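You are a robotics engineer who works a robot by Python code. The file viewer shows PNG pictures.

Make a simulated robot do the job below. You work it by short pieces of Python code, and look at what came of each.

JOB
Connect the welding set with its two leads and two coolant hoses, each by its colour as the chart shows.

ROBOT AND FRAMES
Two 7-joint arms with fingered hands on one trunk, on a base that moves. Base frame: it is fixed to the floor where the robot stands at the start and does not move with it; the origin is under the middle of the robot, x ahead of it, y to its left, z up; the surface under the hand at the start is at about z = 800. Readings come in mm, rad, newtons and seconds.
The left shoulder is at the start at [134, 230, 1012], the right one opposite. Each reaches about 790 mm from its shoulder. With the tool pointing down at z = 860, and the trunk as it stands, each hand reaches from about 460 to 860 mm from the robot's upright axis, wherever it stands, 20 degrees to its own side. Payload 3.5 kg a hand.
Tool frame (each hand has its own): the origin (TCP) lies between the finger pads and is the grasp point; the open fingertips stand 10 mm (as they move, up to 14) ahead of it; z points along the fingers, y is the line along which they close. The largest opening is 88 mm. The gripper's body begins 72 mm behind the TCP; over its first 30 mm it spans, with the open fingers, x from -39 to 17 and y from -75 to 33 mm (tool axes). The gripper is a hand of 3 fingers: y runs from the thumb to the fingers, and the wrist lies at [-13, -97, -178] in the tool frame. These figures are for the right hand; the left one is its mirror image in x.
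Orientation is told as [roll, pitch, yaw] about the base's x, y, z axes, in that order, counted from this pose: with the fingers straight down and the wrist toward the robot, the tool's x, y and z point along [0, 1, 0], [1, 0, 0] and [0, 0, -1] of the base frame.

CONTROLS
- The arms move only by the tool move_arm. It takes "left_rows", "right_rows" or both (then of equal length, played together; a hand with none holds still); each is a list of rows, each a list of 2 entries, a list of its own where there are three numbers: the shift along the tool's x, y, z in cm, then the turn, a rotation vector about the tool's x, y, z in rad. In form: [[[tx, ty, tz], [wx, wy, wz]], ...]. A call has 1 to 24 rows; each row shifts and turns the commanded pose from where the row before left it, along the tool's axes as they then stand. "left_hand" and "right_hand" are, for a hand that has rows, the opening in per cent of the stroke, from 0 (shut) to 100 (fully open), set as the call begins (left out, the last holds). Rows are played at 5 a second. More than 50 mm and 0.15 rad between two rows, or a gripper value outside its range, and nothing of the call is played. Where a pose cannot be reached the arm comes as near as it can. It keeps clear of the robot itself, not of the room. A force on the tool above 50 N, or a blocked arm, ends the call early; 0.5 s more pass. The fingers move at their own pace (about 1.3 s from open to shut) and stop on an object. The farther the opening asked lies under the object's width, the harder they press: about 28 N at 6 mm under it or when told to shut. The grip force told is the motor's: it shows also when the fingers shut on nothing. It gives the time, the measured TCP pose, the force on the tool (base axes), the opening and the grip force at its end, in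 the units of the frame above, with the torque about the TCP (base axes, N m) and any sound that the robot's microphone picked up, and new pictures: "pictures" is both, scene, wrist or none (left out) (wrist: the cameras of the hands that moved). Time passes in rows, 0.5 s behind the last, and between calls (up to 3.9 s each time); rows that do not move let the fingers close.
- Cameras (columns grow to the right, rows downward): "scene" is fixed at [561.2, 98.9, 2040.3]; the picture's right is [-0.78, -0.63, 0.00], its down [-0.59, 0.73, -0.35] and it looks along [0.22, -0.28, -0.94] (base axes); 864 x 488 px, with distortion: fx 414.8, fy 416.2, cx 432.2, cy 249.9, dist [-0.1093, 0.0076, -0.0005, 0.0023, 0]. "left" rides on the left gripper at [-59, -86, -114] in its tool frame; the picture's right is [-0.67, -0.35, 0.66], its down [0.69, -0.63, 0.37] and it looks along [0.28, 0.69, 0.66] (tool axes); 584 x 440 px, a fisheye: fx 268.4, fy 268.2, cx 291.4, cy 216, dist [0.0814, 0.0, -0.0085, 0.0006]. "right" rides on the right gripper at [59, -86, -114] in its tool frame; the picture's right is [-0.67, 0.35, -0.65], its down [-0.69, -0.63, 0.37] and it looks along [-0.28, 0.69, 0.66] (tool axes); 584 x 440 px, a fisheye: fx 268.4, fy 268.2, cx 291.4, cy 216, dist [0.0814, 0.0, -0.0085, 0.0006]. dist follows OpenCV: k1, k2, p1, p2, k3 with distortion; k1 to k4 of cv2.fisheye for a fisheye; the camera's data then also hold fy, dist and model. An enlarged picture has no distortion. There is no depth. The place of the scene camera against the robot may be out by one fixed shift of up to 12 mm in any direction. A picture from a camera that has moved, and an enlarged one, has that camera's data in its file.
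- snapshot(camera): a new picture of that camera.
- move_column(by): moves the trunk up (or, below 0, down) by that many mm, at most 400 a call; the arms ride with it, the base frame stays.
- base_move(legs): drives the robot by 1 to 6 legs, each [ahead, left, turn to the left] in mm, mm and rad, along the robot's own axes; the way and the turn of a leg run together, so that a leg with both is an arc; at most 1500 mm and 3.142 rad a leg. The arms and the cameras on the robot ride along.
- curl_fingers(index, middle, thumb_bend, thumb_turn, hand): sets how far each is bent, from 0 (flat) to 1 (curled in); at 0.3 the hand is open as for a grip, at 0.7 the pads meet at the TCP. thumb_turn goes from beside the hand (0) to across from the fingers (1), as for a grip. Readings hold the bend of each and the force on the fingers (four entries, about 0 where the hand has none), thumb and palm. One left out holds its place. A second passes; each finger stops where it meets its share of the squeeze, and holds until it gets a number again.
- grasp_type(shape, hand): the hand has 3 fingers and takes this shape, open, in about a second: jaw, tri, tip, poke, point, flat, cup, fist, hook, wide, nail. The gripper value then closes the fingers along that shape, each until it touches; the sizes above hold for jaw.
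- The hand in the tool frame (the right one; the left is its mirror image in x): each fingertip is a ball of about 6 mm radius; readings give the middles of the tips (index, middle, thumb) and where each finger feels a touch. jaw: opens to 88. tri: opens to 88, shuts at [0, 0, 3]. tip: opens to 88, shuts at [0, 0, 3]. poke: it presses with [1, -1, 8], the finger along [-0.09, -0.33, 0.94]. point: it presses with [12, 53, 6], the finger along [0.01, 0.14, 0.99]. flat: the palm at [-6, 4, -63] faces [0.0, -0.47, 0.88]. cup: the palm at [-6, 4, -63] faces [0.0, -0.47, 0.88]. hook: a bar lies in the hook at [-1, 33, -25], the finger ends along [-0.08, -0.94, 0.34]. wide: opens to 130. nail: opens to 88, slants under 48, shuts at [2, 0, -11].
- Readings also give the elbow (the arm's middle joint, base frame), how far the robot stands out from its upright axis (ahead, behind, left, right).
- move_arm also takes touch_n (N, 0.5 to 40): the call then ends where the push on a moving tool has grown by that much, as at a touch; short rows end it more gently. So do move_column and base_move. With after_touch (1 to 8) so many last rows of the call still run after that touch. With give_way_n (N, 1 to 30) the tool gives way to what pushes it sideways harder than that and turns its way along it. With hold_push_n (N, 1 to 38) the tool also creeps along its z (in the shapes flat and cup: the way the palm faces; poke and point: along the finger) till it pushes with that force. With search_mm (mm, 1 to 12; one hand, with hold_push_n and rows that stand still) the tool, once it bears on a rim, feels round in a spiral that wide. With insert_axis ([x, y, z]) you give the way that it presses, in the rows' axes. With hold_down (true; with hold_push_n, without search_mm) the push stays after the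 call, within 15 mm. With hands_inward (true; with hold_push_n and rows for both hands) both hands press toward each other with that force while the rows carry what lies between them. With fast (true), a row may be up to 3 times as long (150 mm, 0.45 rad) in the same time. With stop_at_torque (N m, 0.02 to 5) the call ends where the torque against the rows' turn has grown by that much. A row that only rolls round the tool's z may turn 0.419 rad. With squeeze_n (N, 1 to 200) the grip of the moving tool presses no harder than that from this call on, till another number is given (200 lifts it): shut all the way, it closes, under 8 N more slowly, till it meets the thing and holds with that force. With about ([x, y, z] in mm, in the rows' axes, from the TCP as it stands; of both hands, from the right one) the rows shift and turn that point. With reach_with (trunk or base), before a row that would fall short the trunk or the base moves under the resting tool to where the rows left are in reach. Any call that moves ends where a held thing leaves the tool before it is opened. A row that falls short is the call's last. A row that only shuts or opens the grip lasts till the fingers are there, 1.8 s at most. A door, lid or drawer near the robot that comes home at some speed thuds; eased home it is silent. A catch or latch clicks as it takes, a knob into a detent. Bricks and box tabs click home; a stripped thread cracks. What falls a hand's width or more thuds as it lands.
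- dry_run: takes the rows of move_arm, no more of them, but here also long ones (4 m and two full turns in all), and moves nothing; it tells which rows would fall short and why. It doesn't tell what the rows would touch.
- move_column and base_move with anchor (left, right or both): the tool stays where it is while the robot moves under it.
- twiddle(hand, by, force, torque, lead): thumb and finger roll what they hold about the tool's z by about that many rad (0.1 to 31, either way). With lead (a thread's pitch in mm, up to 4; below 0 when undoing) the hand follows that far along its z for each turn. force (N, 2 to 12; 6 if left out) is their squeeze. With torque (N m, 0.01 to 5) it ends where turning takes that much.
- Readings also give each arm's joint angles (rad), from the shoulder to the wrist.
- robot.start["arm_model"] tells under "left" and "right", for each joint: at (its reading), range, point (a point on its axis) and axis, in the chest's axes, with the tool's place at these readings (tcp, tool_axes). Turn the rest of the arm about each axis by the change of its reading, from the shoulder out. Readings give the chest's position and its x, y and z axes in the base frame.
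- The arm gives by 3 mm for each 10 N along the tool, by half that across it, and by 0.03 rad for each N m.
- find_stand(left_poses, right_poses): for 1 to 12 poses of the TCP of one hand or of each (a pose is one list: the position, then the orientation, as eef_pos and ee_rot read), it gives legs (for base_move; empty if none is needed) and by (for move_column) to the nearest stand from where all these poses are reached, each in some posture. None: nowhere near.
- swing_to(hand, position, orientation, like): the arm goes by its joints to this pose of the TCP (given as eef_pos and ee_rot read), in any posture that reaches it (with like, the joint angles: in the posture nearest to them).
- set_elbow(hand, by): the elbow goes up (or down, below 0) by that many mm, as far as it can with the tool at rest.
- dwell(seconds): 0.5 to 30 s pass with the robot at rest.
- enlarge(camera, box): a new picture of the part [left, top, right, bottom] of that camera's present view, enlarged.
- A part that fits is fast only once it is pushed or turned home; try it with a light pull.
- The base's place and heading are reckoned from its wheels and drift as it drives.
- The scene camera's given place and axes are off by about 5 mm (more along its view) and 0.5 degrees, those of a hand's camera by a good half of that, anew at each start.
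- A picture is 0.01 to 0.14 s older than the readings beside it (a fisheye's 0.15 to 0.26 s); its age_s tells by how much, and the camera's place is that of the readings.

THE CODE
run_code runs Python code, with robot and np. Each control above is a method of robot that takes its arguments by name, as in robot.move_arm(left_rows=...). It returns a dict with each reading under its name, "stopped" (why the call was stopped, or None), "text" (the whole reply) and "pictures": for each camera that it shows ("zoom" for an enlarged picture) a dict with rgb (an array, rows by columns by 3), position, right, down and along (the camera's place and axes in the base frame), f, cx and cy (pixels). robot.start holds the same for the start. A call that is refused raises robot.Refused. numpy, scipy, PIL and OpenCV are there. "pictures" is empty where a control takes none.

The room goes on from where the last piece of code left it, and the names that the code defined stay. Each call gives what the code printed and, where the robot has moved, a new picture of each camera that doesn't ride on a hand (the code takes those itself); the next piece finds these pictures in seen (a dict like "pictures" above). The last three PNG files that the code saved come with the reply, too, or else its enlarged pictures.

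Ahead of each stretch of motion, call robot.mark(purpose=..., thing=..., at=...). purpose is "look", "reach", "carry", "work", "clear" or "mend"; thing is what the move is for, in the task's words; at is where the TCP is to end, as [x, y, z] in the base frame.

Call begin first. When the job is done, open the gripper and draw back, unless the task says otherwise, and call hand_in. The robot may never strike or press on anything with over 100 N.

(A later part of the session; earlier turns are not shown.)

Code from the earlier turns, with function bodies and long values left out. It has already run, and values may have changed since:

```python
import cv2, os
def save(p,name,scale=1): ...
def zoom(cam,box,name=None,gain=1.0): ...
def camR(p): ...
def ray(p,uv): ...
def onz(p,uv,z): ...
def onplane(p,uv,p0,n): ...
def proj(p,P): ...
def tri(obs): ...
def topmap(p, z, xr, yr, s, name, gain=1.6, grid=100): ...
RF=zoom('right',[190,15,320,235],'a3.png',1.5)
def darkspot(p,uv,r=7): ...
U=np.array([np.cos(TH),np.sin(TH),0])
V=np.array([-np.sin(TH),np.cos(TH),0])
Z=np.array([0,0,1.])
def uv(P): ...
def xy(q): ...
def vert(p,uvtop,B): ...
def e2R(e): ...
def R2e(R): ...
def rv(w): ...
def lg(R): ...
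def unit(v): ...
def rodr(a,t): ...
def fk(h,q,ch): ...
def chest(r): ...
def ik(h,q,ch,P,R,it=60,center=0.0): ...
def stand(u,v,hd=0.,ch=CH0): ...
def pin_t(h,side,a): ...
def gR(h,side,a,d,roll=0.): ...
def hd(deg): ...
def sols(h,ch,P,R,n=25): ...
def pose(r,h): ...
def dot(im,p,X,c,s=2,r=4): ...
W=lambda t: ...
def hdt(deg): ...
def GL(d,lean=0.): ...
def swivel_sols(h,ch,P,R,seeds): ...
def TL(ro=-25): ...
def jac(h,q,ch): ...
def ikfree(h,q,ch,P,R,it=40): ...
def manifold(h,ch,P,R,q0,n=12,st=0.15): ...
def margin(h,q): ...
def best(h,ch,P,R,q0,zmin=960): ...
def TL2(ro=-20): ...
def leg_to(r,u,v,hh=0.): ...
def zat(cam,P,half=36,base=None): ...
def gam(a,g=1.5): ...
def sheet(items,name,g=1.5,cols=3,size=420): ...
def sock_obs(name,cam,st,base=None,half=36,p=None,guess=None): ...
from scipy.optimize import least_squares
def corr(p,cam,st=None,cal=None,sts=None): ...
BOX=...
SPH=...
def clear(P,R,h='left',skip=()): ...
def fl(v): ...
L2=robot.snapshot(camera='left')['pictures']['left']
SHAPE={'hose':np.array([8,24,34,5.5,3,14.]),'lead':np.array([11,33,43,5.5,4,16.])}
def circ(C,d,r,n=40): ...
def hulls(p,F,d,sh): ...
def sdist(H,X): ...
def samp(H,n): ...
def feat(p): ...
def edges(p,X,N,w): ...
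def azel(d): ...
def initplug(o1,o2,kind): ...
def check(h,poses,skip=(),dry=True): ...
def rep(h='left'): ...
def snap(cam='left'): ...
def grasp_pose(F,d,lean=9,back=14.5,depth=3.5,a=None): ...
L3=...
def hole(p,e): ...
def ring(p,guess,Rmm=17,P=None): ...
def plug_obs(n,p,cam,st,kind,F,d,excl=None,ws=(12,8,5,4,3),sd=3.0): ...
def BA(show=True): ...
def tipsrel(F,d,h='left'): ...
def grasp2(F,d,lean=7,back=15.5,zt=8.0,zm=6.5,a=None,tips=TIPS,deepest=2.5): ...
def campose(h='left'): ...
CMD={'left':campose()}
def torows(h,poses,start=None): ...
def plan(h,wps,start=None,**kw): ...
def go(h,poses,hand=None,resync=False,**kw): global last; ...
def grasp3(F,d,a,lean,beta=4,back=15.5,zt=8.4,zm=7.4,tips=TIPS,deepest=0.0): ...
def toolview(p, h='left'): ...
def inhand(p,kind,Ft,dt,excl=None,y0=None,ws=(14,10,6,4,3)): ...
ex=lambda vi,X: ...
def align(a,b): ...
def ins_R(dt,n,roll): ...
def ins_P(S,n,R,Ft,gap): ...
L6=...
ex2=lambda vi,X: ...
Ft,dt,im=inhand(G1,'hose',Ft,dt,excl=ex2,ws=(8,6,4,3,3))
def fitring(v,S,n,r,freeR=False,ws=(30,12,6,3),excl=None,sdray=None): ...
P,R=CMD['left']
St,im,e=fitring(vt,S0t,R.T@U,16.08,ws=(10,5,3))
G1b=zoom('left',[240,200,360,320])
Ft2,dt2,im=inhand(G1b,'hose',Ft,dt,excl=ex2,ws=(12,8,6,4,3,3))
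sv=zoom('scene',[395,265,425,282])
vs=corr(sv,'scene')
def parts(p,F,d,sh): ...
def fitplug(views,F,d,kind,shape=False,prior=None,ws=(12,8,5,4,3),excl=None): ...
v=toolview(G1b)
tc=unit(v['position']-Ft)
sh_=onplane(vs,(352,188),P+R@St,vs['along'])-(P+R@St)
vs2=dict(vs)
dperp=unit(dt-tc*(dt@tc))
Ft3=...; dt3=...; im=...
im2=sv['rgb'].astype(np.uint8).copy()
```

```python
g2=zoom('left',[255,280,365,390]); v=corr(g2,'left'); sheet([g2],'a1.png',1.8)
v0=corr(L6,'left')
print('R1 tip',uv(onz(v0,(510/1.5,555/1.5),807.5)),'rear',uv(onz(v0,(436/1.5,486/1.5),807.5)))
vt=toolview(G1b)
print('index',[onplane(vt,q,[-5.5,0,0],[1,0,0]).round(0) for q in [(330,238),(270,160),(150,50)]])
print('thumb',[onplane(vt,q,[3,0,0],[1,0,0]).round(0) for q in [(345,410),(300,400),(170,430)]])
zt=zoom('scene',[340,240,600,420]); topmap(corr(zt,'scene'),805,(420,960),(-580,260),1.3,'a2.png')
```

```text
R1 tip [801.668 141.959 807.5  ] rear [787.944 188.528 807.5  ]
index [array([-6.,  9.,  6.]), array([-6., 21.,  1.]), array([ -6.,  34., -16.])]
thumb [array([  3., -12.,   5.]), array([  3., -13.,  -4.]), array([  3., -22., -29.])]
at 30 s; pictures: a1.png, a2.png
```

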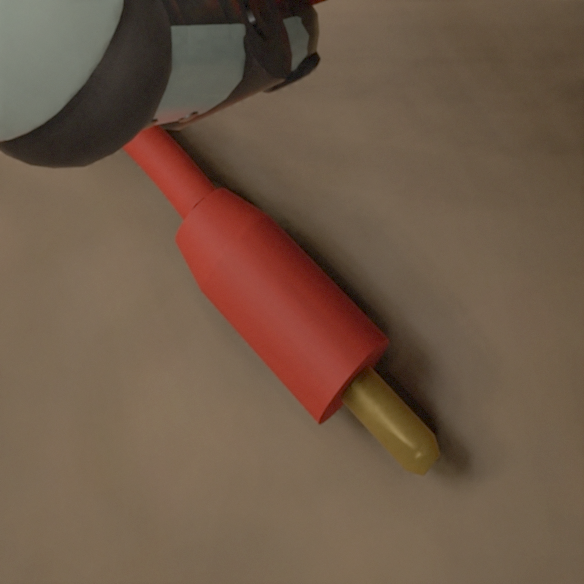

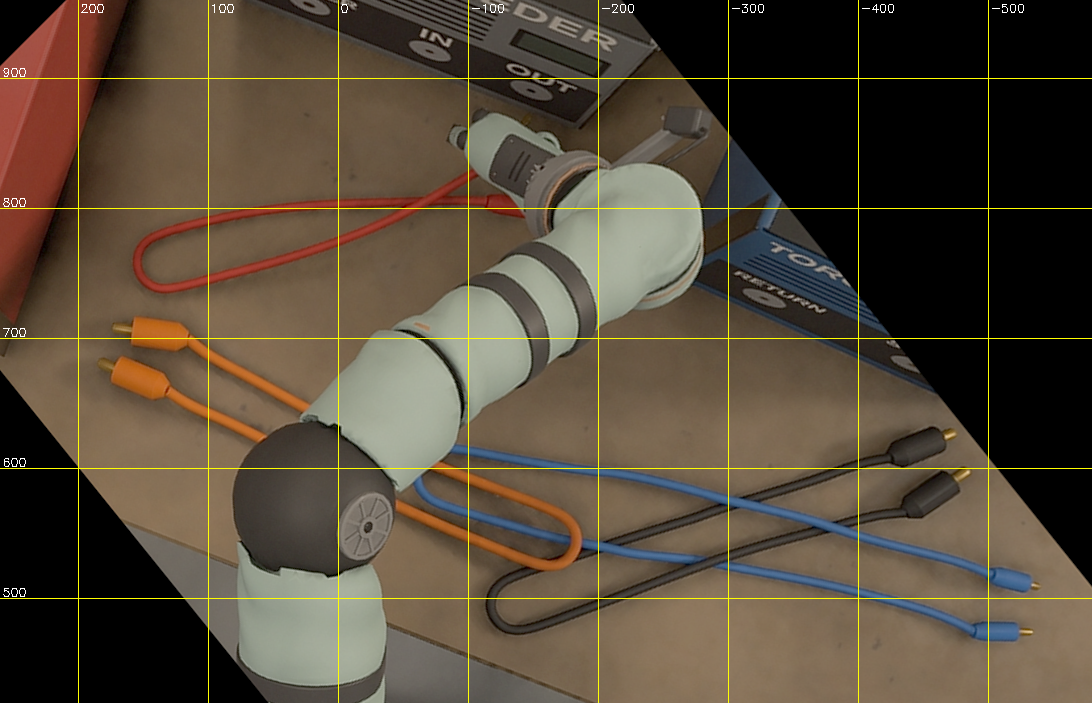

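```python
P,R=CMD['left']; Pd=xy([810,215,820])
ps=[(P+(Pd-P)*s,R) for s in (0.35,0.8,1.0)]; check('left',ps,skip=('table',),dry=False)
robot.mark(purpose='mend',thing='red coolant hose plug',at=fl(Pd))
go('left',ps)
G1=zoom('left',[240,200,360,320]); Ft,dt,im=inhand(G1,'hose',Ft3,dt3,excl=ex2,ws=(10,8,6,4,3)); sheet([im,G1],'a1.png',1.8)
```

```text
3 rows; least clearance (23.6, 'feeder', 11, 1) | 
t 31.6 stopped: None | tcp [808.1 215.  820.2] F [ 0.3 -0.2  0. ] gap 6.4 grip 9.2
   tips [[-4.8, 8.1, 3.4], [9.5, 10.7, 2.5], [3.5, -10.3, 2.6]] ff [4.6, 2.8, 0.1, 0.0, 7.1, 0.0] q [2.272, 1.023, -2.187, 1.504, -2.145, 1.473, -1.03] elbow [ 504.  267. 1119.]
    left_touch : [[-4.8, 5.0, 5.1], [9.7, 9.4, 3.3], [4.2, -7.9, 4.3]]
    left joints allow a turn about the tool's z of : [4.014, -1.745]
   miss cam [-1.5  1.1 -0.6] read [-1.9  0.   0.2] [-0.23 -0.09  0.1 ]
F [-9.8 -2.9 11.5] d [-0.922 -0.168  0.348] tilt 20.7 yaw -9.7 err 0.06 tips(along,y,deep) [[-9.3, 9.6, -5.8], [-23.2, 9.9, -1.6], [-14.1, -9.9, -3.6]]
at 32 s; pictures: scene, a1.png
```

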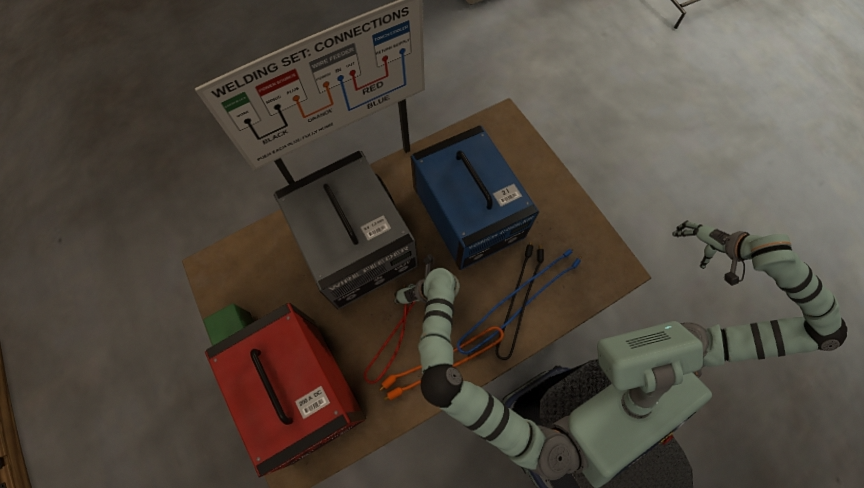

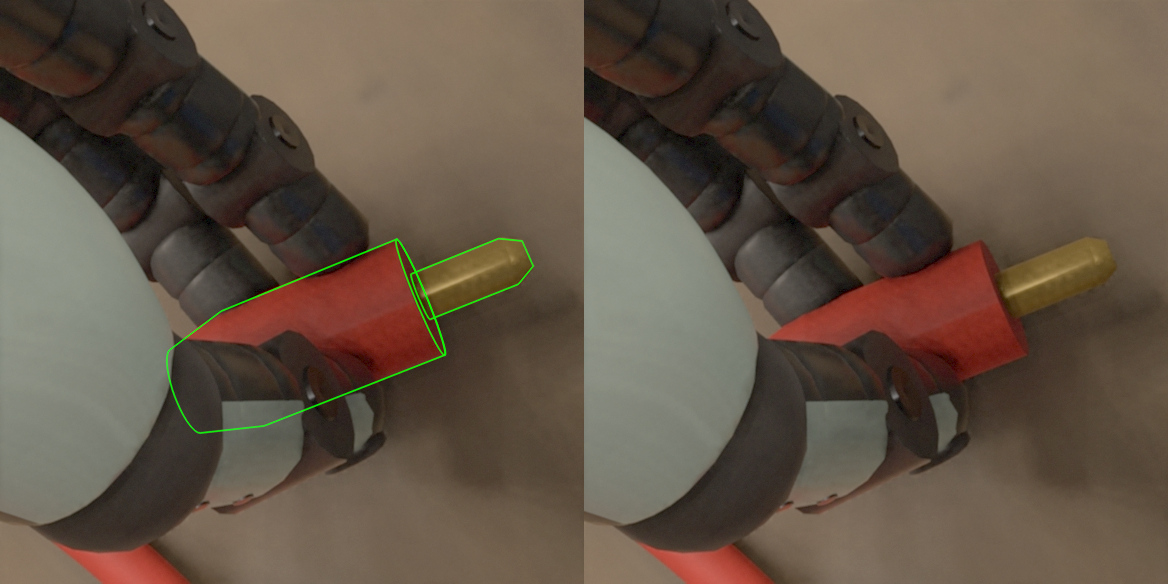

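```python
last=robot.dwell(seconds=2); rep(); print(last['left_bend'])
G2=zoom('left',[240,200,360,320])
a=cv2.GaussianBlur(G1['rgb'].astype(np.float32),(0,0),1.5); b=cv2.GaussianBlur(G2['rgb'].astype(np.float32),(0,0),1.5)
sheet([G2,np.clip(np.abs(a-b)*4,0,255)],'a1.png',1.8)
```

```text
t 33.6 stopped: None | tcp [808.1 215.  820.2] F [-0.6 -0.2  0. ] gap 6.1 grip 8.0
   tips [[-4.4, 7.8, 3.9], [9.3, 11.1, 3.4], [5.0, -10.5, 1.5]] ff [5.1, 2.7, 0.0, 0.0, 7.4, 0.0] q [2.272, 1.021, -2.185, 1.504, -2.143, 1.475, -1.031] elbow [ 508.  266. 1122.]
    left_mean force : [-0.06, -0.23, 0.2]
    left_touch : [[-4.1, 3.9, 5.0], [9.3, 9.7, 3.6], [5.3, -5.1, 3.8]]
    right_mean force : [-0.05, -0.08, 0.15]
[0.68, 0.66, 0.67, 1.0]
at 34 s; pictures: scene, a1.png
```

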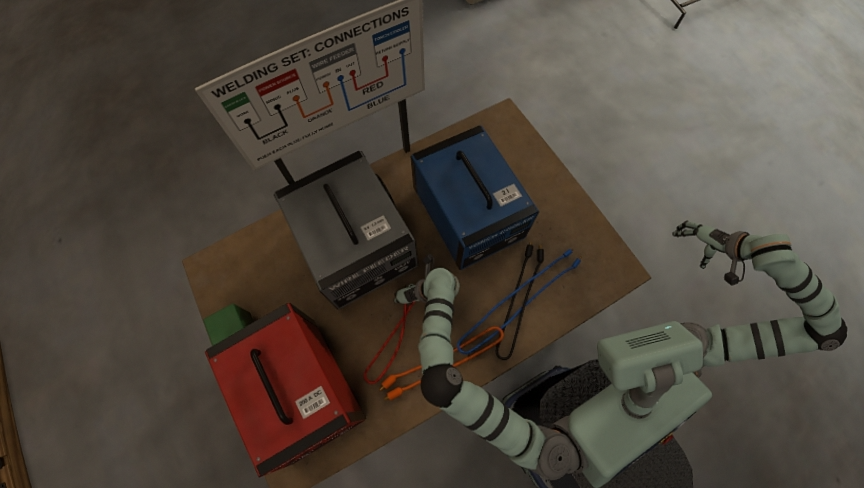

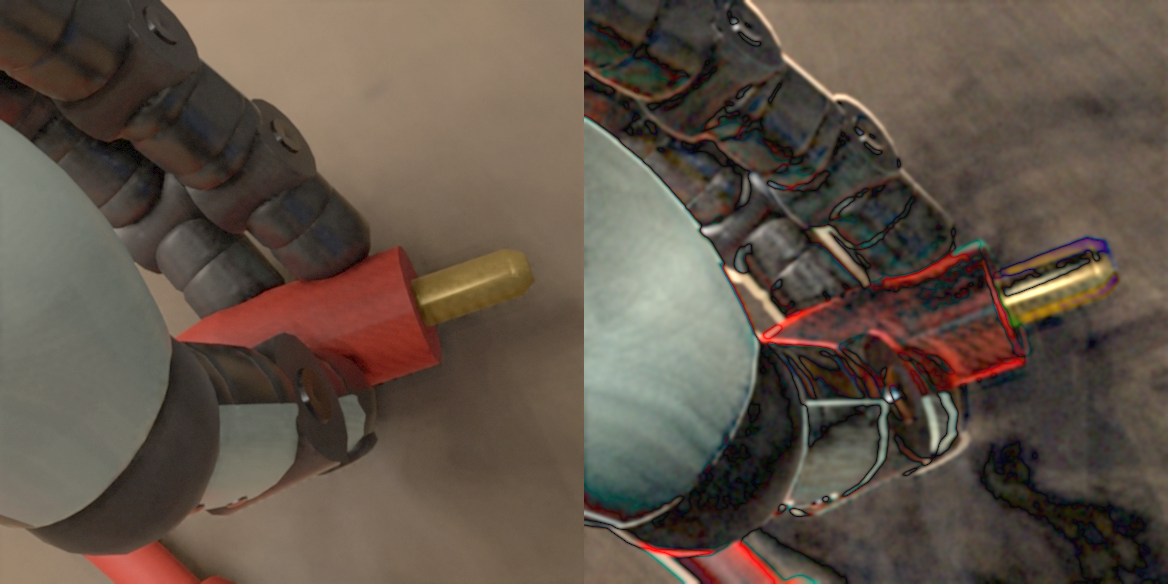

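```python
P,R=CMD['left']
go('left',[(P-Z*1.5,R),(P-Z*1.5,R)],hand=29)
G1=zoom('left',[240,200,360,320]); sheet([G1],'a1.png',1.8)
```

```text
t 35.0 stopped: None | tcp [807.8 215.7 818.4] F [-0.6 -0.1 -0.8] gap 24.4 grip 0.0
   tips [[-5.1, 18.2, 4.0], [8.8, 18.7, 3.3], [0.8, -20.0, 2.0]] ff [0.0, 0.0, 0.0, 0.1, 0.0, 0.1] q [2.269, 1.019, -2.185, 1.504, -2.145, 1.473, -1.028] elbow [ 510.  269. 1121.]
    left joints allow a turn about the tool's z of : [4.189, -1.745]
   miss cam [-0.5 -0.8 -0.4] read [-2.2  0.7 -0.1] [-0.17  0.01  0.04]
at 35 s; pictures: scene, a1.png
```

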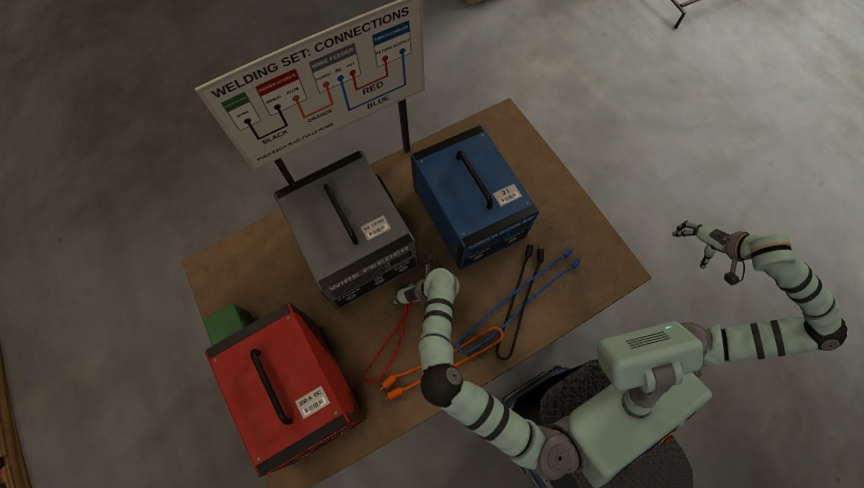

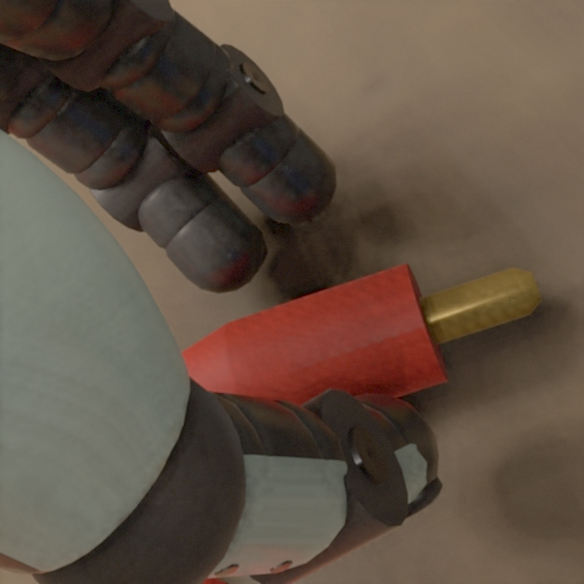

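```python
VAR={'left':0.15}; CMD['left']=(CMD['left'][0]+xy([-1.5,0.4,0]),CMD['left'][1])
def go(h,poses,hand=None,contact=False,quiet=False,**kw):
    global last
    rows=torows(h,poses); dist=np.linalg.norm(poses[-1][0]-CMD[h][0])
    for i in range(0,len(rows),24):
        a={h+'_rows':rows[i:i+24]}
        if hand is not None and i==0: a[h+'_hand']=hand
        last=robot.move_arm(**a,**kw)
        if last['stopped']: break
    rep(h); Pc,R=campose(h); Pm=(Pc+pose(last,h)[0])/2; e=Pm-poses[-1][0]; er=lg(R@poses[-1][1].T)
    print('   miss',uv(e).round(1),np.degrees(er).round(2))
    if last['stopped'] or 'hold_push_n' in kw or 'give_way_n' in kw or np.linalg.norm(e)>4: CMD[h]=(Pm,R); VAR[h]=0.35
    elif contact: CMD[h]=poses[-1]
    else:
        v=VAR[h]+0.03+(0.004*dist)**2; k=v/(v+0.35); VAR[h]=v*(1-k); CMD[h]=(poses[-1][0]+k*e,rv(0.3*er)@poses[-1][1])
def wview(p,h='left',PR=None):
    P,R=PR or CMD[h]; v=dict(toolview(p)); v['position']=P+R@v['position']; v['right'],v['down'],v['along']=(R@camR(v)).T; return v
def score(p,F,d,kind,excl=None):
    sh=SHAPE[kind]; Hb,Hp,Hf=parts(p,F,d,sh); f=feat(p); face=d@unit(p['position']-F); tot=0
    for j,(H,n) in enumerate(((Hb,140),(Hp,70),(Hf,70))):
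        if j==2 and face<0.02: continue
        X,N=samp(H,n); k=np.ones(n,bool)
        if j==0: k=sdist(Hp,X)>1
        if j==1 and face<0.02: k=sdist(Hb,X)>1
        if j==2: k=(sdist(Hb,X)<-1.5)&(sdist(Hp,X)>0)
        if excl: k&=~excl(0,X)
        if not k.any(): continue
        X,N=X[k].astype(np.float32),N[k].astype(np.float32); g=lambda Q:cv2.remap(f,Q[None,:,0].copy(),Q[None,:,1].copy(),cv2.INTER_LINEAR)[0]
        L=np.linalg.norm(np.diff(np.vstack([H,H[:1]]),axis=0),axis=1).sum()/n
        tot+=(np.minimum(np.linalg.norm(g(X+N*1.5)-g(X-N*1.5),axis=1),0.35)-0.06).sum()*L
    return tot
def fitmulti(v,F,d,kind,excl=None,prior=None,angs=(-16,-10,-5,0,5,10,15,20),ws=(8,5,3)):
    F,d,_,_,_=fitplug([v],F,d,kind,excl=excl,prior=prior,ws=(12,8)); tc=unit(v['position']-F); dp=unit(d-tc*(d@tc)); out=[]
    for a in angs:
        s=np.sin(np.radians(a))
        pr=lambda F_,d_:np.r_[(d_@tc-s)/0.004,prior(F_,d_) if prior else []]
        F2,d2,_,ims,e=fitplug([v],F,unit(dp+tc*np.tan(np.radians(a))),kind,excl=excl,prior=pr,ws=ws); out.append((score(v,F2,d2,kind,excl),a,F2,d2,e))
    print('scores',[(a,round(s),round(e,2)) for s,a,_,_,e in out]); s,a,F2,d2,e=max(out,key=lambda t:t[0])
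    pr=lambda F_,d_:np.r_[(d_@tc-np.sin(np.radians(a)))/0.02,prior(F_,d_) if prior else []]
    F2,d2,_,ims,e=fitplug([v],F2,d2,kind,excl=excl,prior=pr,ws=(3,3))
    return F2,d2,ims[0]
def tipsrel(F,d,h='left'):
    P,R=CMD[h]; T_=P+np.array(last[h+'_fingertips'])@R.T-F; up=unit(Z-d*(d@Z)); return np.c_[T_@d,T_@np.cross(up,d),T_@up].round(1).tolist()
v=wview(G1); F=onz(v,(425,322),807.5); d=unit(onz(v,(534,292),807.5)-F)
ex3=lambda vi,X:(X[:,0]<195)|((X[:,1]>385)&(X[:,0]<405))
F,d,im=fitmulti(v,F,d,'hose',excl=ex3); print('free',uv(F),azel(d))
F,d,im=fitmulti(v,F,d,'hose',excl=ex3,prior=lambda F_,d_:[(F_[2]-807.4)/0.1]); print('on table',uv(F),azel(d),tipsrel(F,d)); sheet([im],'a1.png',1.8)
```

```text
scores [(-16, 139, 0.11), (-10, 149, 0.09), (-5, 169, 0.06), (0, 176, 0.08), (5, 227, 0.09), (10, 176, 0.08), (15, 161, 0.08), (20, 156, 0.08)]
free [819.799 208.241 809.746] (-17.9, -4.0)
scores [(-16, 136, 0.12), (-10, 144, 0.09), (-5, 167, 0.07), (0, 177, 0.07), (5, 224, 0.1), (10, 180, 0.09), (15, 166, 0.08), (20, 160, 0.08)]
on table [819.926 209.413 807.428] (-17.9, -4.8) [[-11.4, 21.2, 7.0], [-24.2, 18.5, 2.2], [-9.2, -17.4, 9.2]]
at 35 s; pictures: a1.png
```

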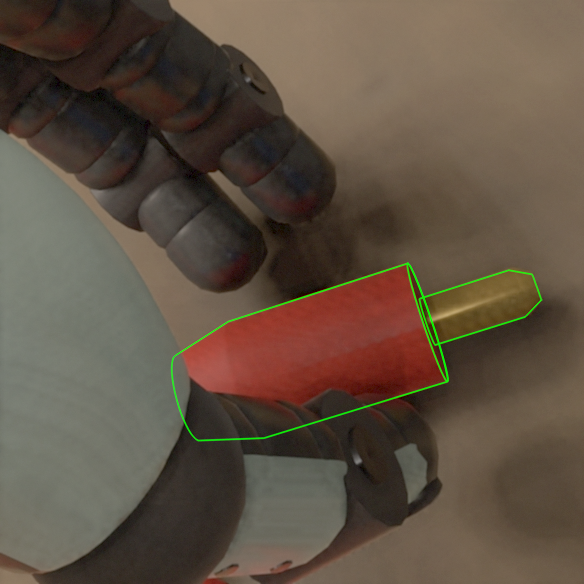

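```python
Pg,Rg=grasp3(F,d,15,1.5,beta=3,back=14.7,zt=8.0,zm=7.0)
P,R=CMD['left']
ps=plan('left',[((P+Pg)/2+Z*2.5,rv(lg(Rg@R.T)*0.7)@R),(Pg,Rg)],vmax=4,wmax=0.1,blend=3); c,t=check('left',ps,skip=('table',))
robot.mark(purpose='reach',thing='red coolant hose plug',at=fl(Pg))
go('left',ps,touch_n=2.0,contact=True); print(tipsrel(F,d))
g=zoom('left',[240,200,360,320]); sheet([g],'a1.png',1.8)
```

```text
depth 3.2 tip z [9.6 7.1 8.6] rel [[-8.4, 17.2, 1.4], [-21.5, 18.2, -2.2], [-14.5, -18.8, -0.0]]
5 rows; least clearance (28.5, 'feeder', 11, 0) | every row is in reach
t 36.5 stopped: None | tcp [805.7 213.3 811.5] F [ 0.1 -0.8  0.5] gap 25.1 grip 0.1
   tips [[-5.1, 18.2, 4.0], [9.7, 19.9, 3.1], [0.5, -20.1, 2.2]] ff [0.1, 0.6, 0.0, 0.0, 0.0, 0.0] q [2.283, 1.018, -2.225, 1.525, -2.168, 1.395, -1.274] elbow [ 508.  267. 1123.]
    left_touch : [None, [12.4, 17.0, 10.7], None]
    left joints allow a turn about the tool's z of : [1.396, -1.396]
   miss [-0.6 -0.1  0.5] [-0.35 -0.12 -0.05]
[[-7.8, 17.8, 1.2], [-22.2, 20.4, -1.7], [-15.7, -20.1, 0.3]]
at 36 s; pictures: scene, a1.png
```

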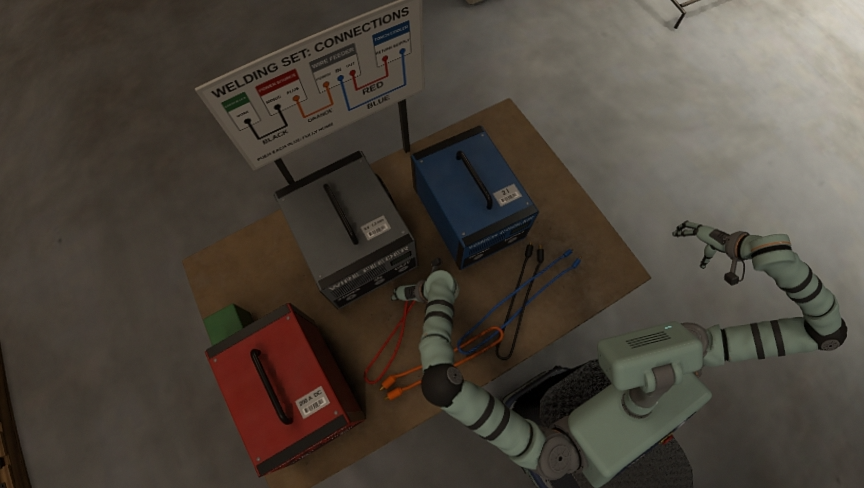

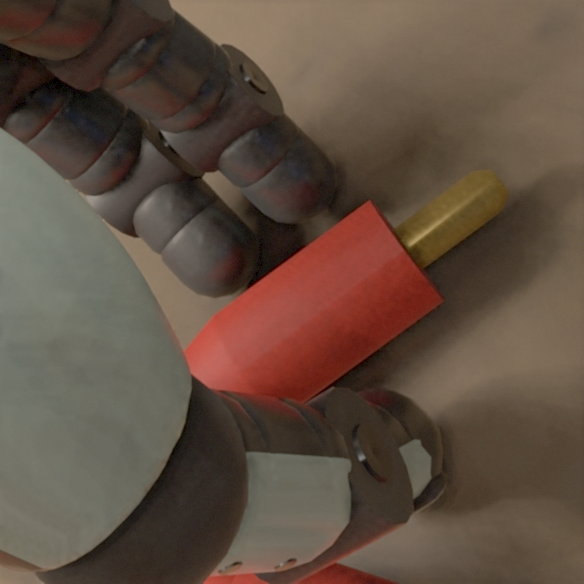

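```python
P,R=CMD['left']
go('left',[(P-d*0.8+Z*0.3,R)]*3,hand=0,squeeze_n=8,contact=True); print(last['left_bend'])
def inhand(p,kind,Ft,dt,excl=None,angs=(-16,-10,-5,0,5,10,15,20)):
    F_,d_,im=fitmulti(toolview(p),Ft,dt,kind,excl=excl,angs=angs)
    T_=np.array(last['left_fingertips'])-F_; n=unit(np.cross(d_,[0,1,0])); n*=np.sign(n[2]); l=np.cross(n,d_); l*=np.sign(l[1])
    print('F',F_.round(1),'d',d_.round(3),'tilt %.1f yaw %.1f'%(np.degrees(np.arctan2(d_[2],-d_[0])),np.degrees(np.arcsin(d_[1]))),'tips(along,y,deep)',np.c_[T_@d_,T_@l,T_@n].round(1).tolist())
    return F_,d_,im
P,R=CMD['left']; G1=zoom('left',[240,200,360,320])
ex4=lambda vi,X:(X[:,0]<195)|((X[:,1]>320)&(X[:,0]<385))
Ft,dt,im=inhand(G1,'hose',R.T@(F-P),R.T@d,excl=ex4); sheet([im,G1],'a1.png',1.8)
```

```text
t 37.7 stopped: None | tcp [805.  213.6 812.1] F [0.8 0.1 0. ] gap 8.7 grip 7.9
   tips [[-6.1, 9.3, 4.1], [9.5, 9.3, 3.4], [-0.6, -14.1, 1.5]] ff [5.8, 2.1, 0.0, 0.0, 7.8, 0.0] q [2.286, 1.019, -2.225, 1.532, -2.168, 1.396, -1.271] elbow [ 509.  267. 1124.]
    left_mean force : [0.09, -0.24, 0.48]
    left_touch : [[-6.2, 4.9, 3.9], [9.2, 4.9, 1.8], [0.3, -10.4, 2.7]]
    right_mean force : [-0.03, -0.15, 0.1]
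    left joints allow a turn about the tool's z of : [1.396, -1.396]
   miss [ 0.1 -0.8 -0.6] [-0.35 -0.12 -0.05]
[0.66, 0.67, 0.64, 1.0]
scores [(-16, 31, 0.07), (-10, 38, 0.07), (-5, 41, 0.08), (0, 44, 0.13), (5, 79, 0.08), (10, 67, 0.07), (15, 48, 0.07), (20, 49, 0.05)]
F [-11.6   5.8  15.2] d [-0.975  0.038  0.218] tilt 12.6 yaw 2.2 tips(along,y,deep) [[-7.6, 3.8, -9.7], [-23.0, 4.4, -6.9], [-14.5, -19.3, -11.0]]
at 38 s; pictures: scene, a1.png
```

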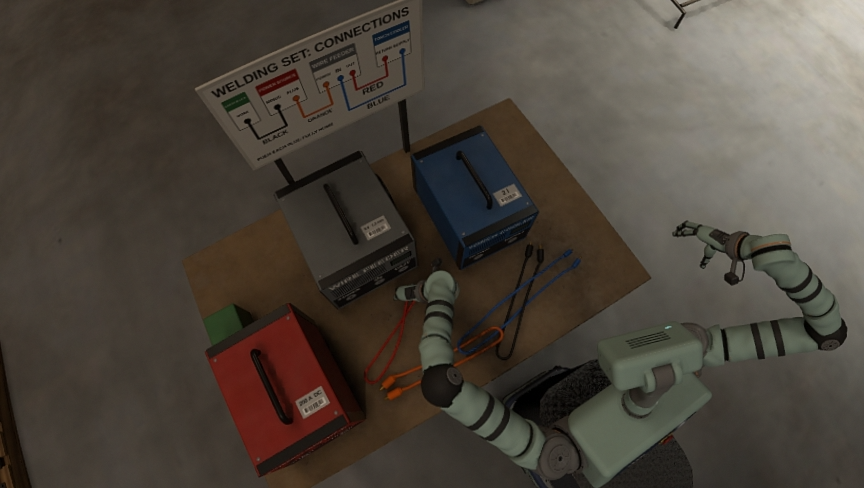

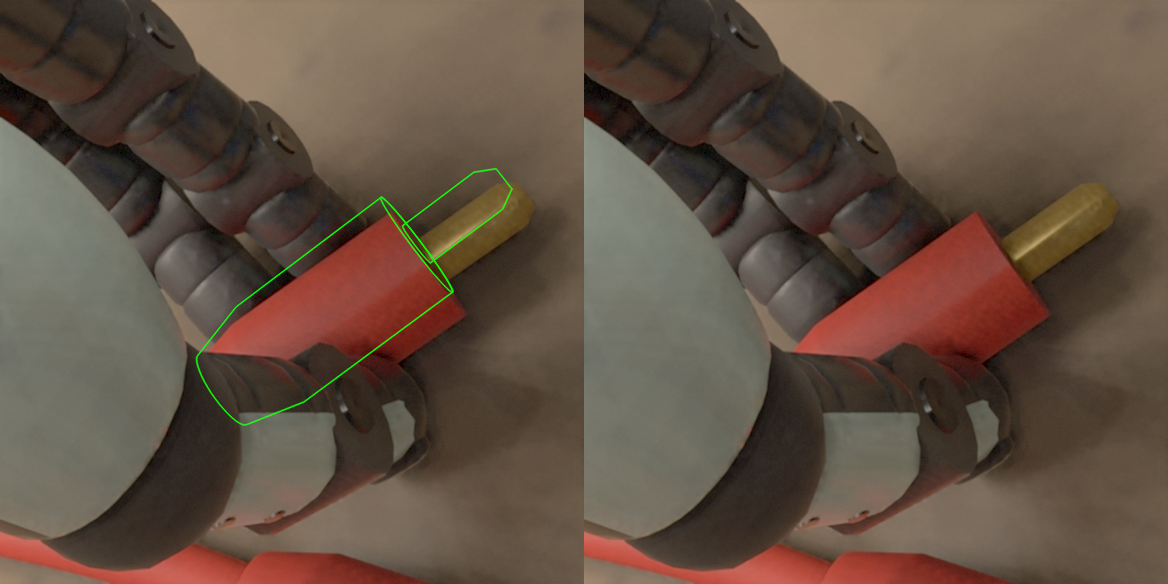

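```python
def pinfind(v,F,d,Lp=14):
    im=cv2.GaussianBlur(v['rgb'].astype(np.float32),(0,0),1.2)+1; r,g,b=im[...,0],im[...,1],im[...,2]
    m=((b/g<0.62)&(g/r>0.66)&(g/r<0.97)&(g>12)).astype(np.uint8); m=cv2.morphologyEx(m,cv2.MORPH_OPEN,np.ones((5,5),np.uint8)); m=cv2.morphologyEx(m,cv2.MORPH_CLOSE,np.ones((9,9),np.uint8))
    n,lab,st,cen=cv2.connectedComponentsWithStats(m); a,b_=proj(v,[F,F+d*Lp]); mid=(a+b_)/2; L=np.linalg.norm(b_-a)
    c=[i for i in range(1,n) if st[i,4]>0.12*L*L]
    if not c: return None
    i=min(c,key=lambda i:np.linalg.norm(cen[i]-mid)); yy,xx=np.nonzero(lab==i); X=np.c_[xx,yy]-cen[i]
    ax=np.linalg.svd(X,full_matrices=False)[2][0]; ax*=np.sign(ax@(b_-a)); t=X@ax
    return cen[i]+ax*np.percentile(t,1),cen[i]+ax*np.percentile(t,99.8)
def autoinit(v,F,d,kind,p0,n):
    q=pinfind(v,F,d,SHAPE[kind][5])
    if q is None: print('no pin found'); return F,d
    A=onplane(v,q[0],p0,n); B=onplane(v,q[1],p0,n); d2=unit(B-A); return (A+B)/2-d2*SHAPE[kind][5]/2,d2
def hand_mask(p):
    # pixels of the hand: green shell or dark rubber near the fingers
    v=toolview(p); T_=np.array(last['left_fingertips']); m=np.zeros(p['rgb'].shape[:2],np.uint8); th=T_[2]
    for c,r in [(th,7.5),(th+[0,-3,-9],9.5),(th+[0,-6,-20],10),(th+[0,-10,-32],12),(np.array([0,-28,-48.]),19)]:
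        q=proj(v,[c,c+np.array(v['right'])*r]); cv2.circle(m,tuple(np.round(q[0]).astype(int).tolist()),int(np.linalg.norm(q[1]-q[0])),1,-1)
    return m
def maskex(m): return lambda vi,X:m[np.clip(X[:,1].astype(int),0,m.shape[0]-1),np.clip(X[:,0].astype(int),0,m.shape[1]-1)]>0
def inhand(p,kind,Ft,dt,excl=None,angs=(-16,-10,-5,0,5,10,15,20),auto=True):
    v=toolview(p); T0=np.array(last['left_fingertips']); yc=(T0[2,1]+T0[:2,1].mean())/2
    if auto: Ft,dt=autoinit(v,Ft,dt,kind,[0,yc,0],[0,1,0])
    m=hand_mask(p)
    F_,d_,im=fitmulti(v,Ft,dt,kind,excl=excl or maskex(m),angs=angs)
    cs,_=cv2.findContours(m,cv2.RETR_EXTERNAL,cv2.CHAIN_APPROX_NONE); cv2.drawContours(im,cs,-1,(60,60,160),1)
    T_=T0-F_; n=unit(np.cross(d_,[0,1,0])); n*=np.sign(n[2]); l=np.cross(n,d_); l*=np.sign(l[1])
    print('F',F_.round(1),'d',d_.round(3),'tilt %.1f yaw %.1f'%(np.degrees(np.arctan2(d_[2],-d_[0])),np.degrees(np.arcsin(d_[1]))),'tips(along,y,deep)',np.c_[T_@d_,T_@l,T_@n].round(1).tolist())
    return F_,d_,im
Ft,dt,im=inhand(G1,'hose',R.T@(F-P),R.T@d); sheet([im],'a1.png',1.8); print(uv(P+R@Ft),azel(R@dt))
```

```text
scores [(-16, 40, 0.18), (-10, 44, 0.11), (-5, 45, 0.11), (0, 43, 0.16), (5, 64, 0.12), (10, 61, 0.14), (15, 52, 0.17), (20, 53, 0.16)]
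F [-15.8  -0.2   5.2] d [-0.874 -0.287  0.391] tilt 24.1 yaw -16.7 tips(along,y,deep) [[-11.6, 6.4, 3.0], [-25.5, 2.2, 8.7], [-10.7, -17.7, 2.9]]
[820.739 207.995 809.923] (-37.8, -13.8)
at 38 s; pictures: a1.png
```

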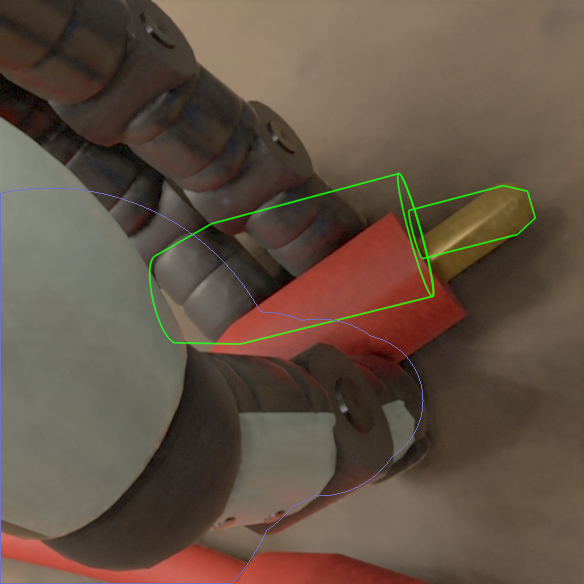

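```python
print(G1['rgb'][225,495],G1['rgb'][245,485],G1['rgb'][150,495],G1['rgb'][330,520],G1['rgb'][280,380])
def polyex(*polys):
    ps=[np.array(q,np.float32) for q in polys]
    return lambda vi,X:np.array([any(cv2.pointPolygonTest(q,(float(x[0]),float(x[1])),True)>-4 for q in ps) for x in X])
def inhand(p,kind,base,tip,excl=None,angs=(-16,-10,-5,0,5,10,15,20),T0=None):
    v=toolview(p); T0=np.array(last['left_fingertips']) if T0 is None else T0; yc=(T0[2,1]+T0[:2,1].mean())/2
    A=onplane(v,base,[0,yc,0],[0,1,0]); d=unit(onplane(v,tip,[0,yc,0],[0,1,0])-A)
    F_,d_,im=fitmulti(v,A,d,kind,excl=excl,angs=angs)
    T_=T0-F_; n=unit(np.cross(d_,[0,1,0])); n*=np.sign(n[2]); l=np.cross(n,d_); l*=np.sign(l[1])
    print('F',F_.round(1),'d',d_.round(3),'tilt %.1f yaw %.1f'%(np.degrees(np.arctan2(d_[2],-d_[0])),np.degrees(np.arcsin(d_[1]))),'tips(along,y,deep)',np.c_[T_@d_,T_@l,T_@n].round(1).tolist())
    return F_,d_,im
exT=polyex([(0,100),(150,250),(190,345),(285,355),(320,340),(400,360),(440,440),(400,584),(0,584)])
Ft,dt,im=inhand(G1,'hose',(432,264),(527,196),exT); sheet([im],'a1.png',1.8); print(uv(P+R@Ft),azel(R@dt))
```

```text
[54 36 12] [46 28  5] [50 38 25] [48 35 25] [98 24 19]
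scores [(-16, 150, 0.08), (-10, 165, 0.07), (-5, 181, 0.04), (0, 183, 0.04), (5, 220, 0.04), (10, 187, 0.04), (15, 171, 0.03), (20, 170, 0.05)]
F [-15.2  -4.2   5.3] d [-0.974  0.005  0.227] tilt 13.1 yaw 0.3 tips(along,y,deep) [[-9.0, 13.6, 0.9], [-24.4, 13.7, 3.7], [-15.1, -9.8, -0.4]]
[818.754 204.392 809.561] (-20.7, -2.9)
at 38 s; pictures: a1.png
```

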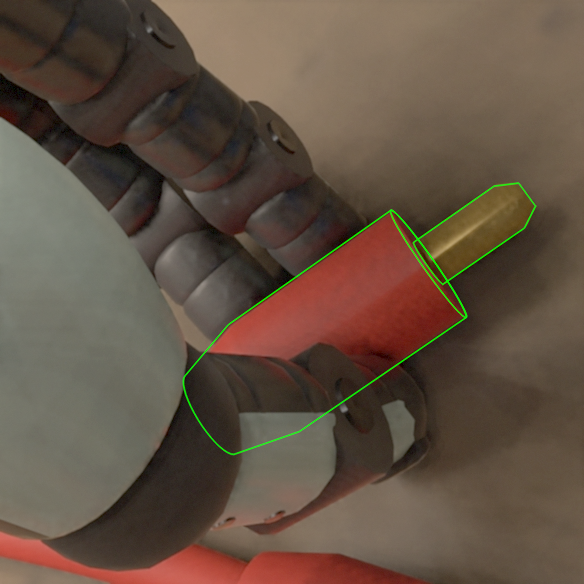

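```python
SK={'OUT':xy([865.6,187.4,855.6])}
for ro in (0,-2,-4,-6):
    Ri=ins_R(dt,U,ro); Ph_=ins_P(SK['OUT'],U,Ri,Ft,0)
    print(ro,clear(Ph_,Ri,skip=('feeder',)),'cam',uv(Ph_+Ri@np.array(SPH[-1][0])).round(0),'wrist',uv(Ph_+Ri@np.array(SPH[-2][0])).round(0))
Ri=ins_R(dt,U,-3); Pi=ins_P(SK['OUT'],U,Ri,Ft,20); P,R=CMD['left']
ps=plan('left',[(P+Z*25-U*0,rv(lg(Ri@R.T)*0.4)@R),(Pi-U*10,Ri),(Pi,Ri)],vmax=16,wmax=0.12,blend=18); c,t=check('left',ps,skip=('table',))
print([clear(*p,skip=('table',)) for p in ps])
if c[0]>8 and t.startswith('every'):
    robot.mark(purpose='carry',thing='red coolant hose plug to OUT',at=fl(Pi))
    go('left',ps)
    G1=zoom('left',[255,175,395,315]); sv=zoom('scene',[395,265,425,282]); sheet([G1,sv],'a1.png',1.8)
```

```text
0 (0.9, 'cooler', 10) cam [883.  97. 991.] wrist [ 796.   95. 1028.]
-2 (7.7, 'cooler', 10) cam [883. 101. 995.] wrist [ 796.  101. 1031.]
-4 (5.9, 'spool', 11) cam [883. 106. 997.] wrist [ 796.  107. 1034.]
-6 (4.6, 'spool', 11) cam [ 883.  111. 1000.] wrist [ 796.  113. 1036.]
6 rows; least clearance (11.2, 'cooler', 10, 5) | every row is in reach
[(41.0, 'feeder', 3), (34.4, 'feeder', 11), (25.5, 'feeder', 11), (18.7, 'cooler', 10), (11.9, 'cooler', 10), (11.2, 'cooler', 10)]
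t 39.4 stopped: None | tcp [830.4 192.  857.3] F [-0.6 -0.  -0.4] gap 8.5 grip 7.9
   tips [[-5.9, 7.8, 4.2], [9.5, 9.3, 3.4], [1.1, -13.9, 2.3]] ff [5.9, 2.9, 0.0, 0.0, 8.6, 0.0] q [2.304, 0.862, -2.182, 1.227, -1.991, 1.646, -1.276] elbow [ 525.  221. 1126.]
    left_touch : [[-5.8, 4.2, 3.7], [7.9, 5.9, 3.0], [0.1, -9.7, 2.2]]
    left joints allow a turn about the tool's z of : [1.745, -0.698]
   miss [-0.1  0.2  0.1] [ 0.04 -0.28  0.02]
at 41 s; pictures: scene, a1.png
```

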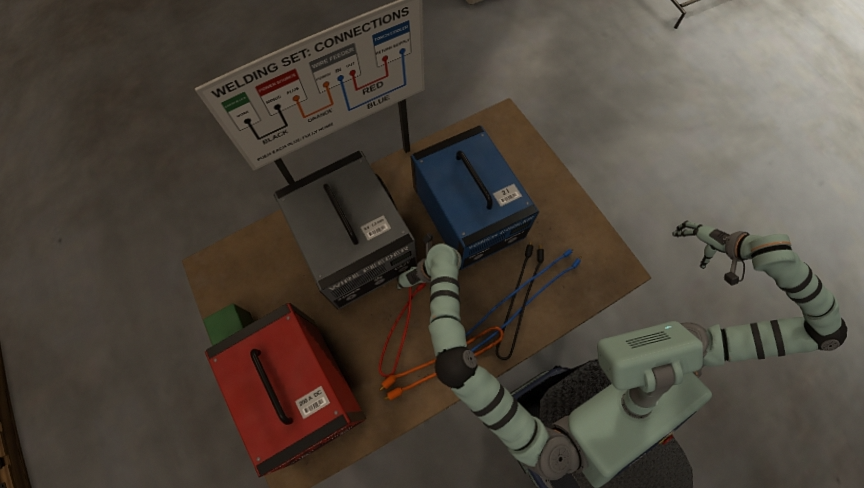

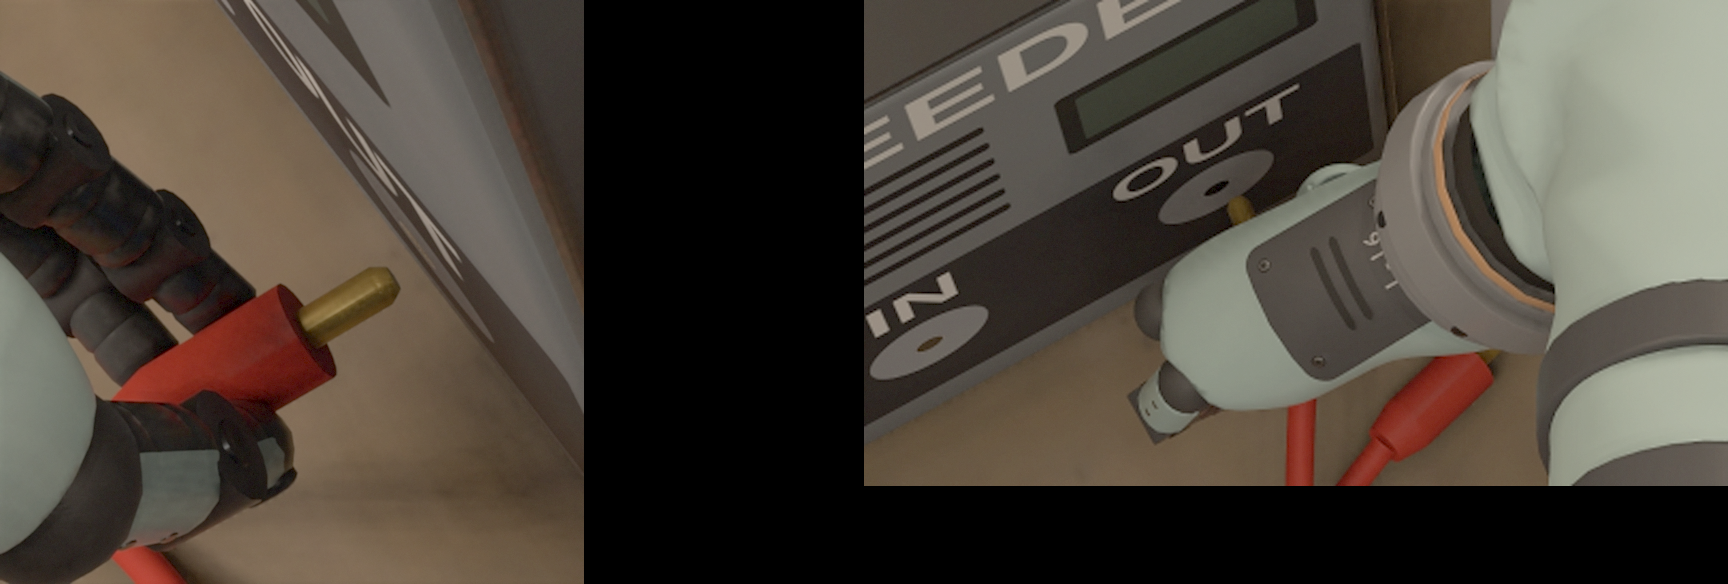

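```python
exT2=polyex([(0,240),(60,320),(100,395),(190,402),(215,388),(275,402),(310,470),(280,584),(0,584)])
Ft,dt,im=inhand(G1,'hose',(308,332),(393,279),exT2,angs=(5,8,11,14,17,20,23)); P,R=CMD['left']
tipw=P+R@(Ft+dt*14); print('tip',uv(tipw),azel(R@dt),'socket',uv(SK['OUT']))
vw=wview(G1); cv2.polylines(im,[np.round(proj(vw,circ(SK['OUT'],U,16,60))*8).astype(np.int32)],True,(255,255,0),1,cv2.LINE_AA,3)
def scene_check(sv,Spx,S,F,d,kind,crop=110):
    vs=corr(sv,'scene'); sh_=onplane(vs,Spx,S,vs['along'])-S; vs['position']=vs['position']-sh_
    c=np.array(Spx).astype(int); im2=sv['rgb'].astype(np.uint8)[max(0,c[1]-crop//2):c[1]+crop*3//2,max(0,c[0]-crop):c[0]+crop]; o=np.array([max(0,c[0]-crop),max(0,c[1]-crop//2)])
    im2=cv2.resize(im2,None,fx=3,fy=3,interpolation=cv2.INTER_CUBIC)
    for H in hulls(vs,F,d,SHAPE[kind]): cv2.polylines(im2,[np.round(((H-o)*3+1)*8).astype(np.int32)],True,(0,255,0),1,cv2.LINE_AA,3)
    return im2,vs
im2,vs=scene_check(sv,(352,188),SK['OUT'],P+R@Ft,R@dt,'hose',95)
sheet([im,im2],'a1.png',1.8)
```

```text
scores [(5, 184, 0.08), (8, 198, 0.09), (11, 204, 0.07), (14, 196, 0.08), (17, 182, 0.08), (20, 174, 0.13), (23, 159, 0.13)]
F [-15.   -3.9   7.7] d [-0.977 -0.114  0.179] tilt 10.4 yaw -6.5 tips(along,y,deep) [[-10.8, 10.5, -1.8], [-26.2, 10.2, 0.2], [-15.5, -11.9, -2.4]]
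tip [859.846 186.135 854.091] (-6.7, 3.1) socket [865.6 187.4 855.6]
at 41 s; pictures: a1.png
```

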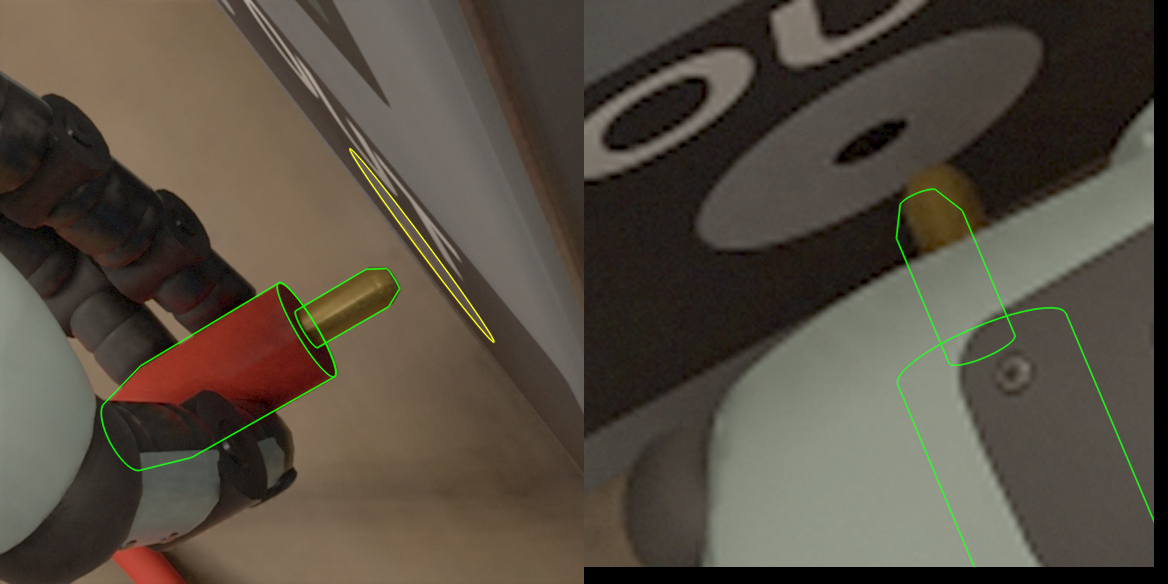

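```python
v2=corr(L2,'left'); v3=corr(L3,'left'); vr=corr(RF,'right',0)
for vv in (135,125,115,105):
    print(vv,'L3 top/front/bottom',[uv(onplane(v3,np.array(q)/1.5,xy([0,vv,0]),V)).round(0)[[0,2]].tolist() for q in [(530,5),(521,80),(548,188),(568,110)]],'RF',[uv(onplane(vr,q,xy([0,vv,0]),V)).round(0)[[0,2]].tolist() for q in [(398,275),(450,228),(500,218),(470,268)]])
print('feeder corner',uv(onz(corr(L6,'left'),(643/1.5,466/1.5),804)))
```

```text
135 L3 top/front/bottom [[1072.0, 996.0], [1011.0, 937.0], [1050.0, 832.0], [1175.0, 882.0]] RF [[1019.0, 872.0], [1029.0, 957.0], [1120.0, 984.0], [1188.0, 890.0]]
125 L3 top/front/bottom [[1034.0, 993.0], [978.0, 941.0], [1014.0, 846.0], [1126.0, 891.0]] RF [[995.0, 885.0], [1004.0, 967.0], [1092.0, 993.0], [1158.0, 902.0]]
115 L3 top/front/bottom [[995.0, 990.0], [946.0, 944.0], [977.0, 860.0], [1077.0, 899.0]] RF [[971.0, 898.0], [980.0, 977.0], [1065.0, 1002.0], [1128.0, 914.0]]
105 L3 top/front/bottom [[956.0, 988.0], [913.0, 947.0], [941.0, 874.0], [1028.0, 908.0]] RF [[946.0, 911.0], [955.0, 987.0], [1037.0, 1011.0], [1098.0, 927.0]]
feeder corner [870.42 139.69 804.  ]
at 41 s; pictures: none, as the robot has not moved
```

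```python
BOX['spool']=((935,1130),(110,140),(840,1005))
P,R=CMD['left']; tip_t=R.T@(xy([860.3,184.9,855.9])-P)
Rn=rodr(Z,np.radians(3))@rodr(V,np.radians(2))@R
def at(depth,S=SK['OUT'],n=U): return (S+n*depth-Rn@tip_t,Rn)   # pin tip this deep in the socket
ps=[at(-4.5),at(-2.5),at(0),at(3),at(6),at(9),at(12),at(14.5)]; check('left',ps,skip=('table',))
robot.mark(purpose='work',thing='red coolant hose plug into OUT',at=fl(ps[-1][0]))
go('left',ps,touch_n=4,contact=True)
P,R=CMD['left']; print('tip depth',uv(P+R@tip_t-SK['OUT']))
G1=zoom('left',[255,175,395,315]); sv=zoom('scene',[395,265,425,282]); sheet([G1,sv],'a1.png',1.8)
```

```text
8 rows; least clearance (2.7, 'feeder', 7, 7) | every row is in reach
t 42.7 stopped: stopped in row 7 (left hand): the force on the tool changed by as much as was asked; the commanded pose now lies on the row's line, as far along as the tool got | tcp [840.1 192.8 856.8] F [-1.9 -0.2 -0.9] gap 8.3 grip 8.2
   tips [[-5.9, 7.8, 4.2], [9.5, 9.3, 3.4], [0.4, -13.4, 2.0]] ff [5.8, 2.3, 0.0, 0.0, 8.5, 0.1] q [2.269, 0.792, -2.187, 1.066, -1.941, 1.707, -1.372] elbow [ 537.  205. 1114.]
    left_touch : [[-5.3, 4.5, 4.9], [8.1, 6.0, 3.7], [-0.5, -10.2, 2.4]]
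    left joints allow a turn about the tool's z of : [1.745, -0.524]
    stopped in row 7 (left hand) : the force on the tool changed by as much as was asked; the commanded pose now lies on the row's line, as far along as the tool got
   miss [-8.6  0.1 -0.3] [-0.23  0.08  0.23]
tip depth [ 5.96   0.204 -0.258]
at 43 s; pictures: scene, a1.png
```

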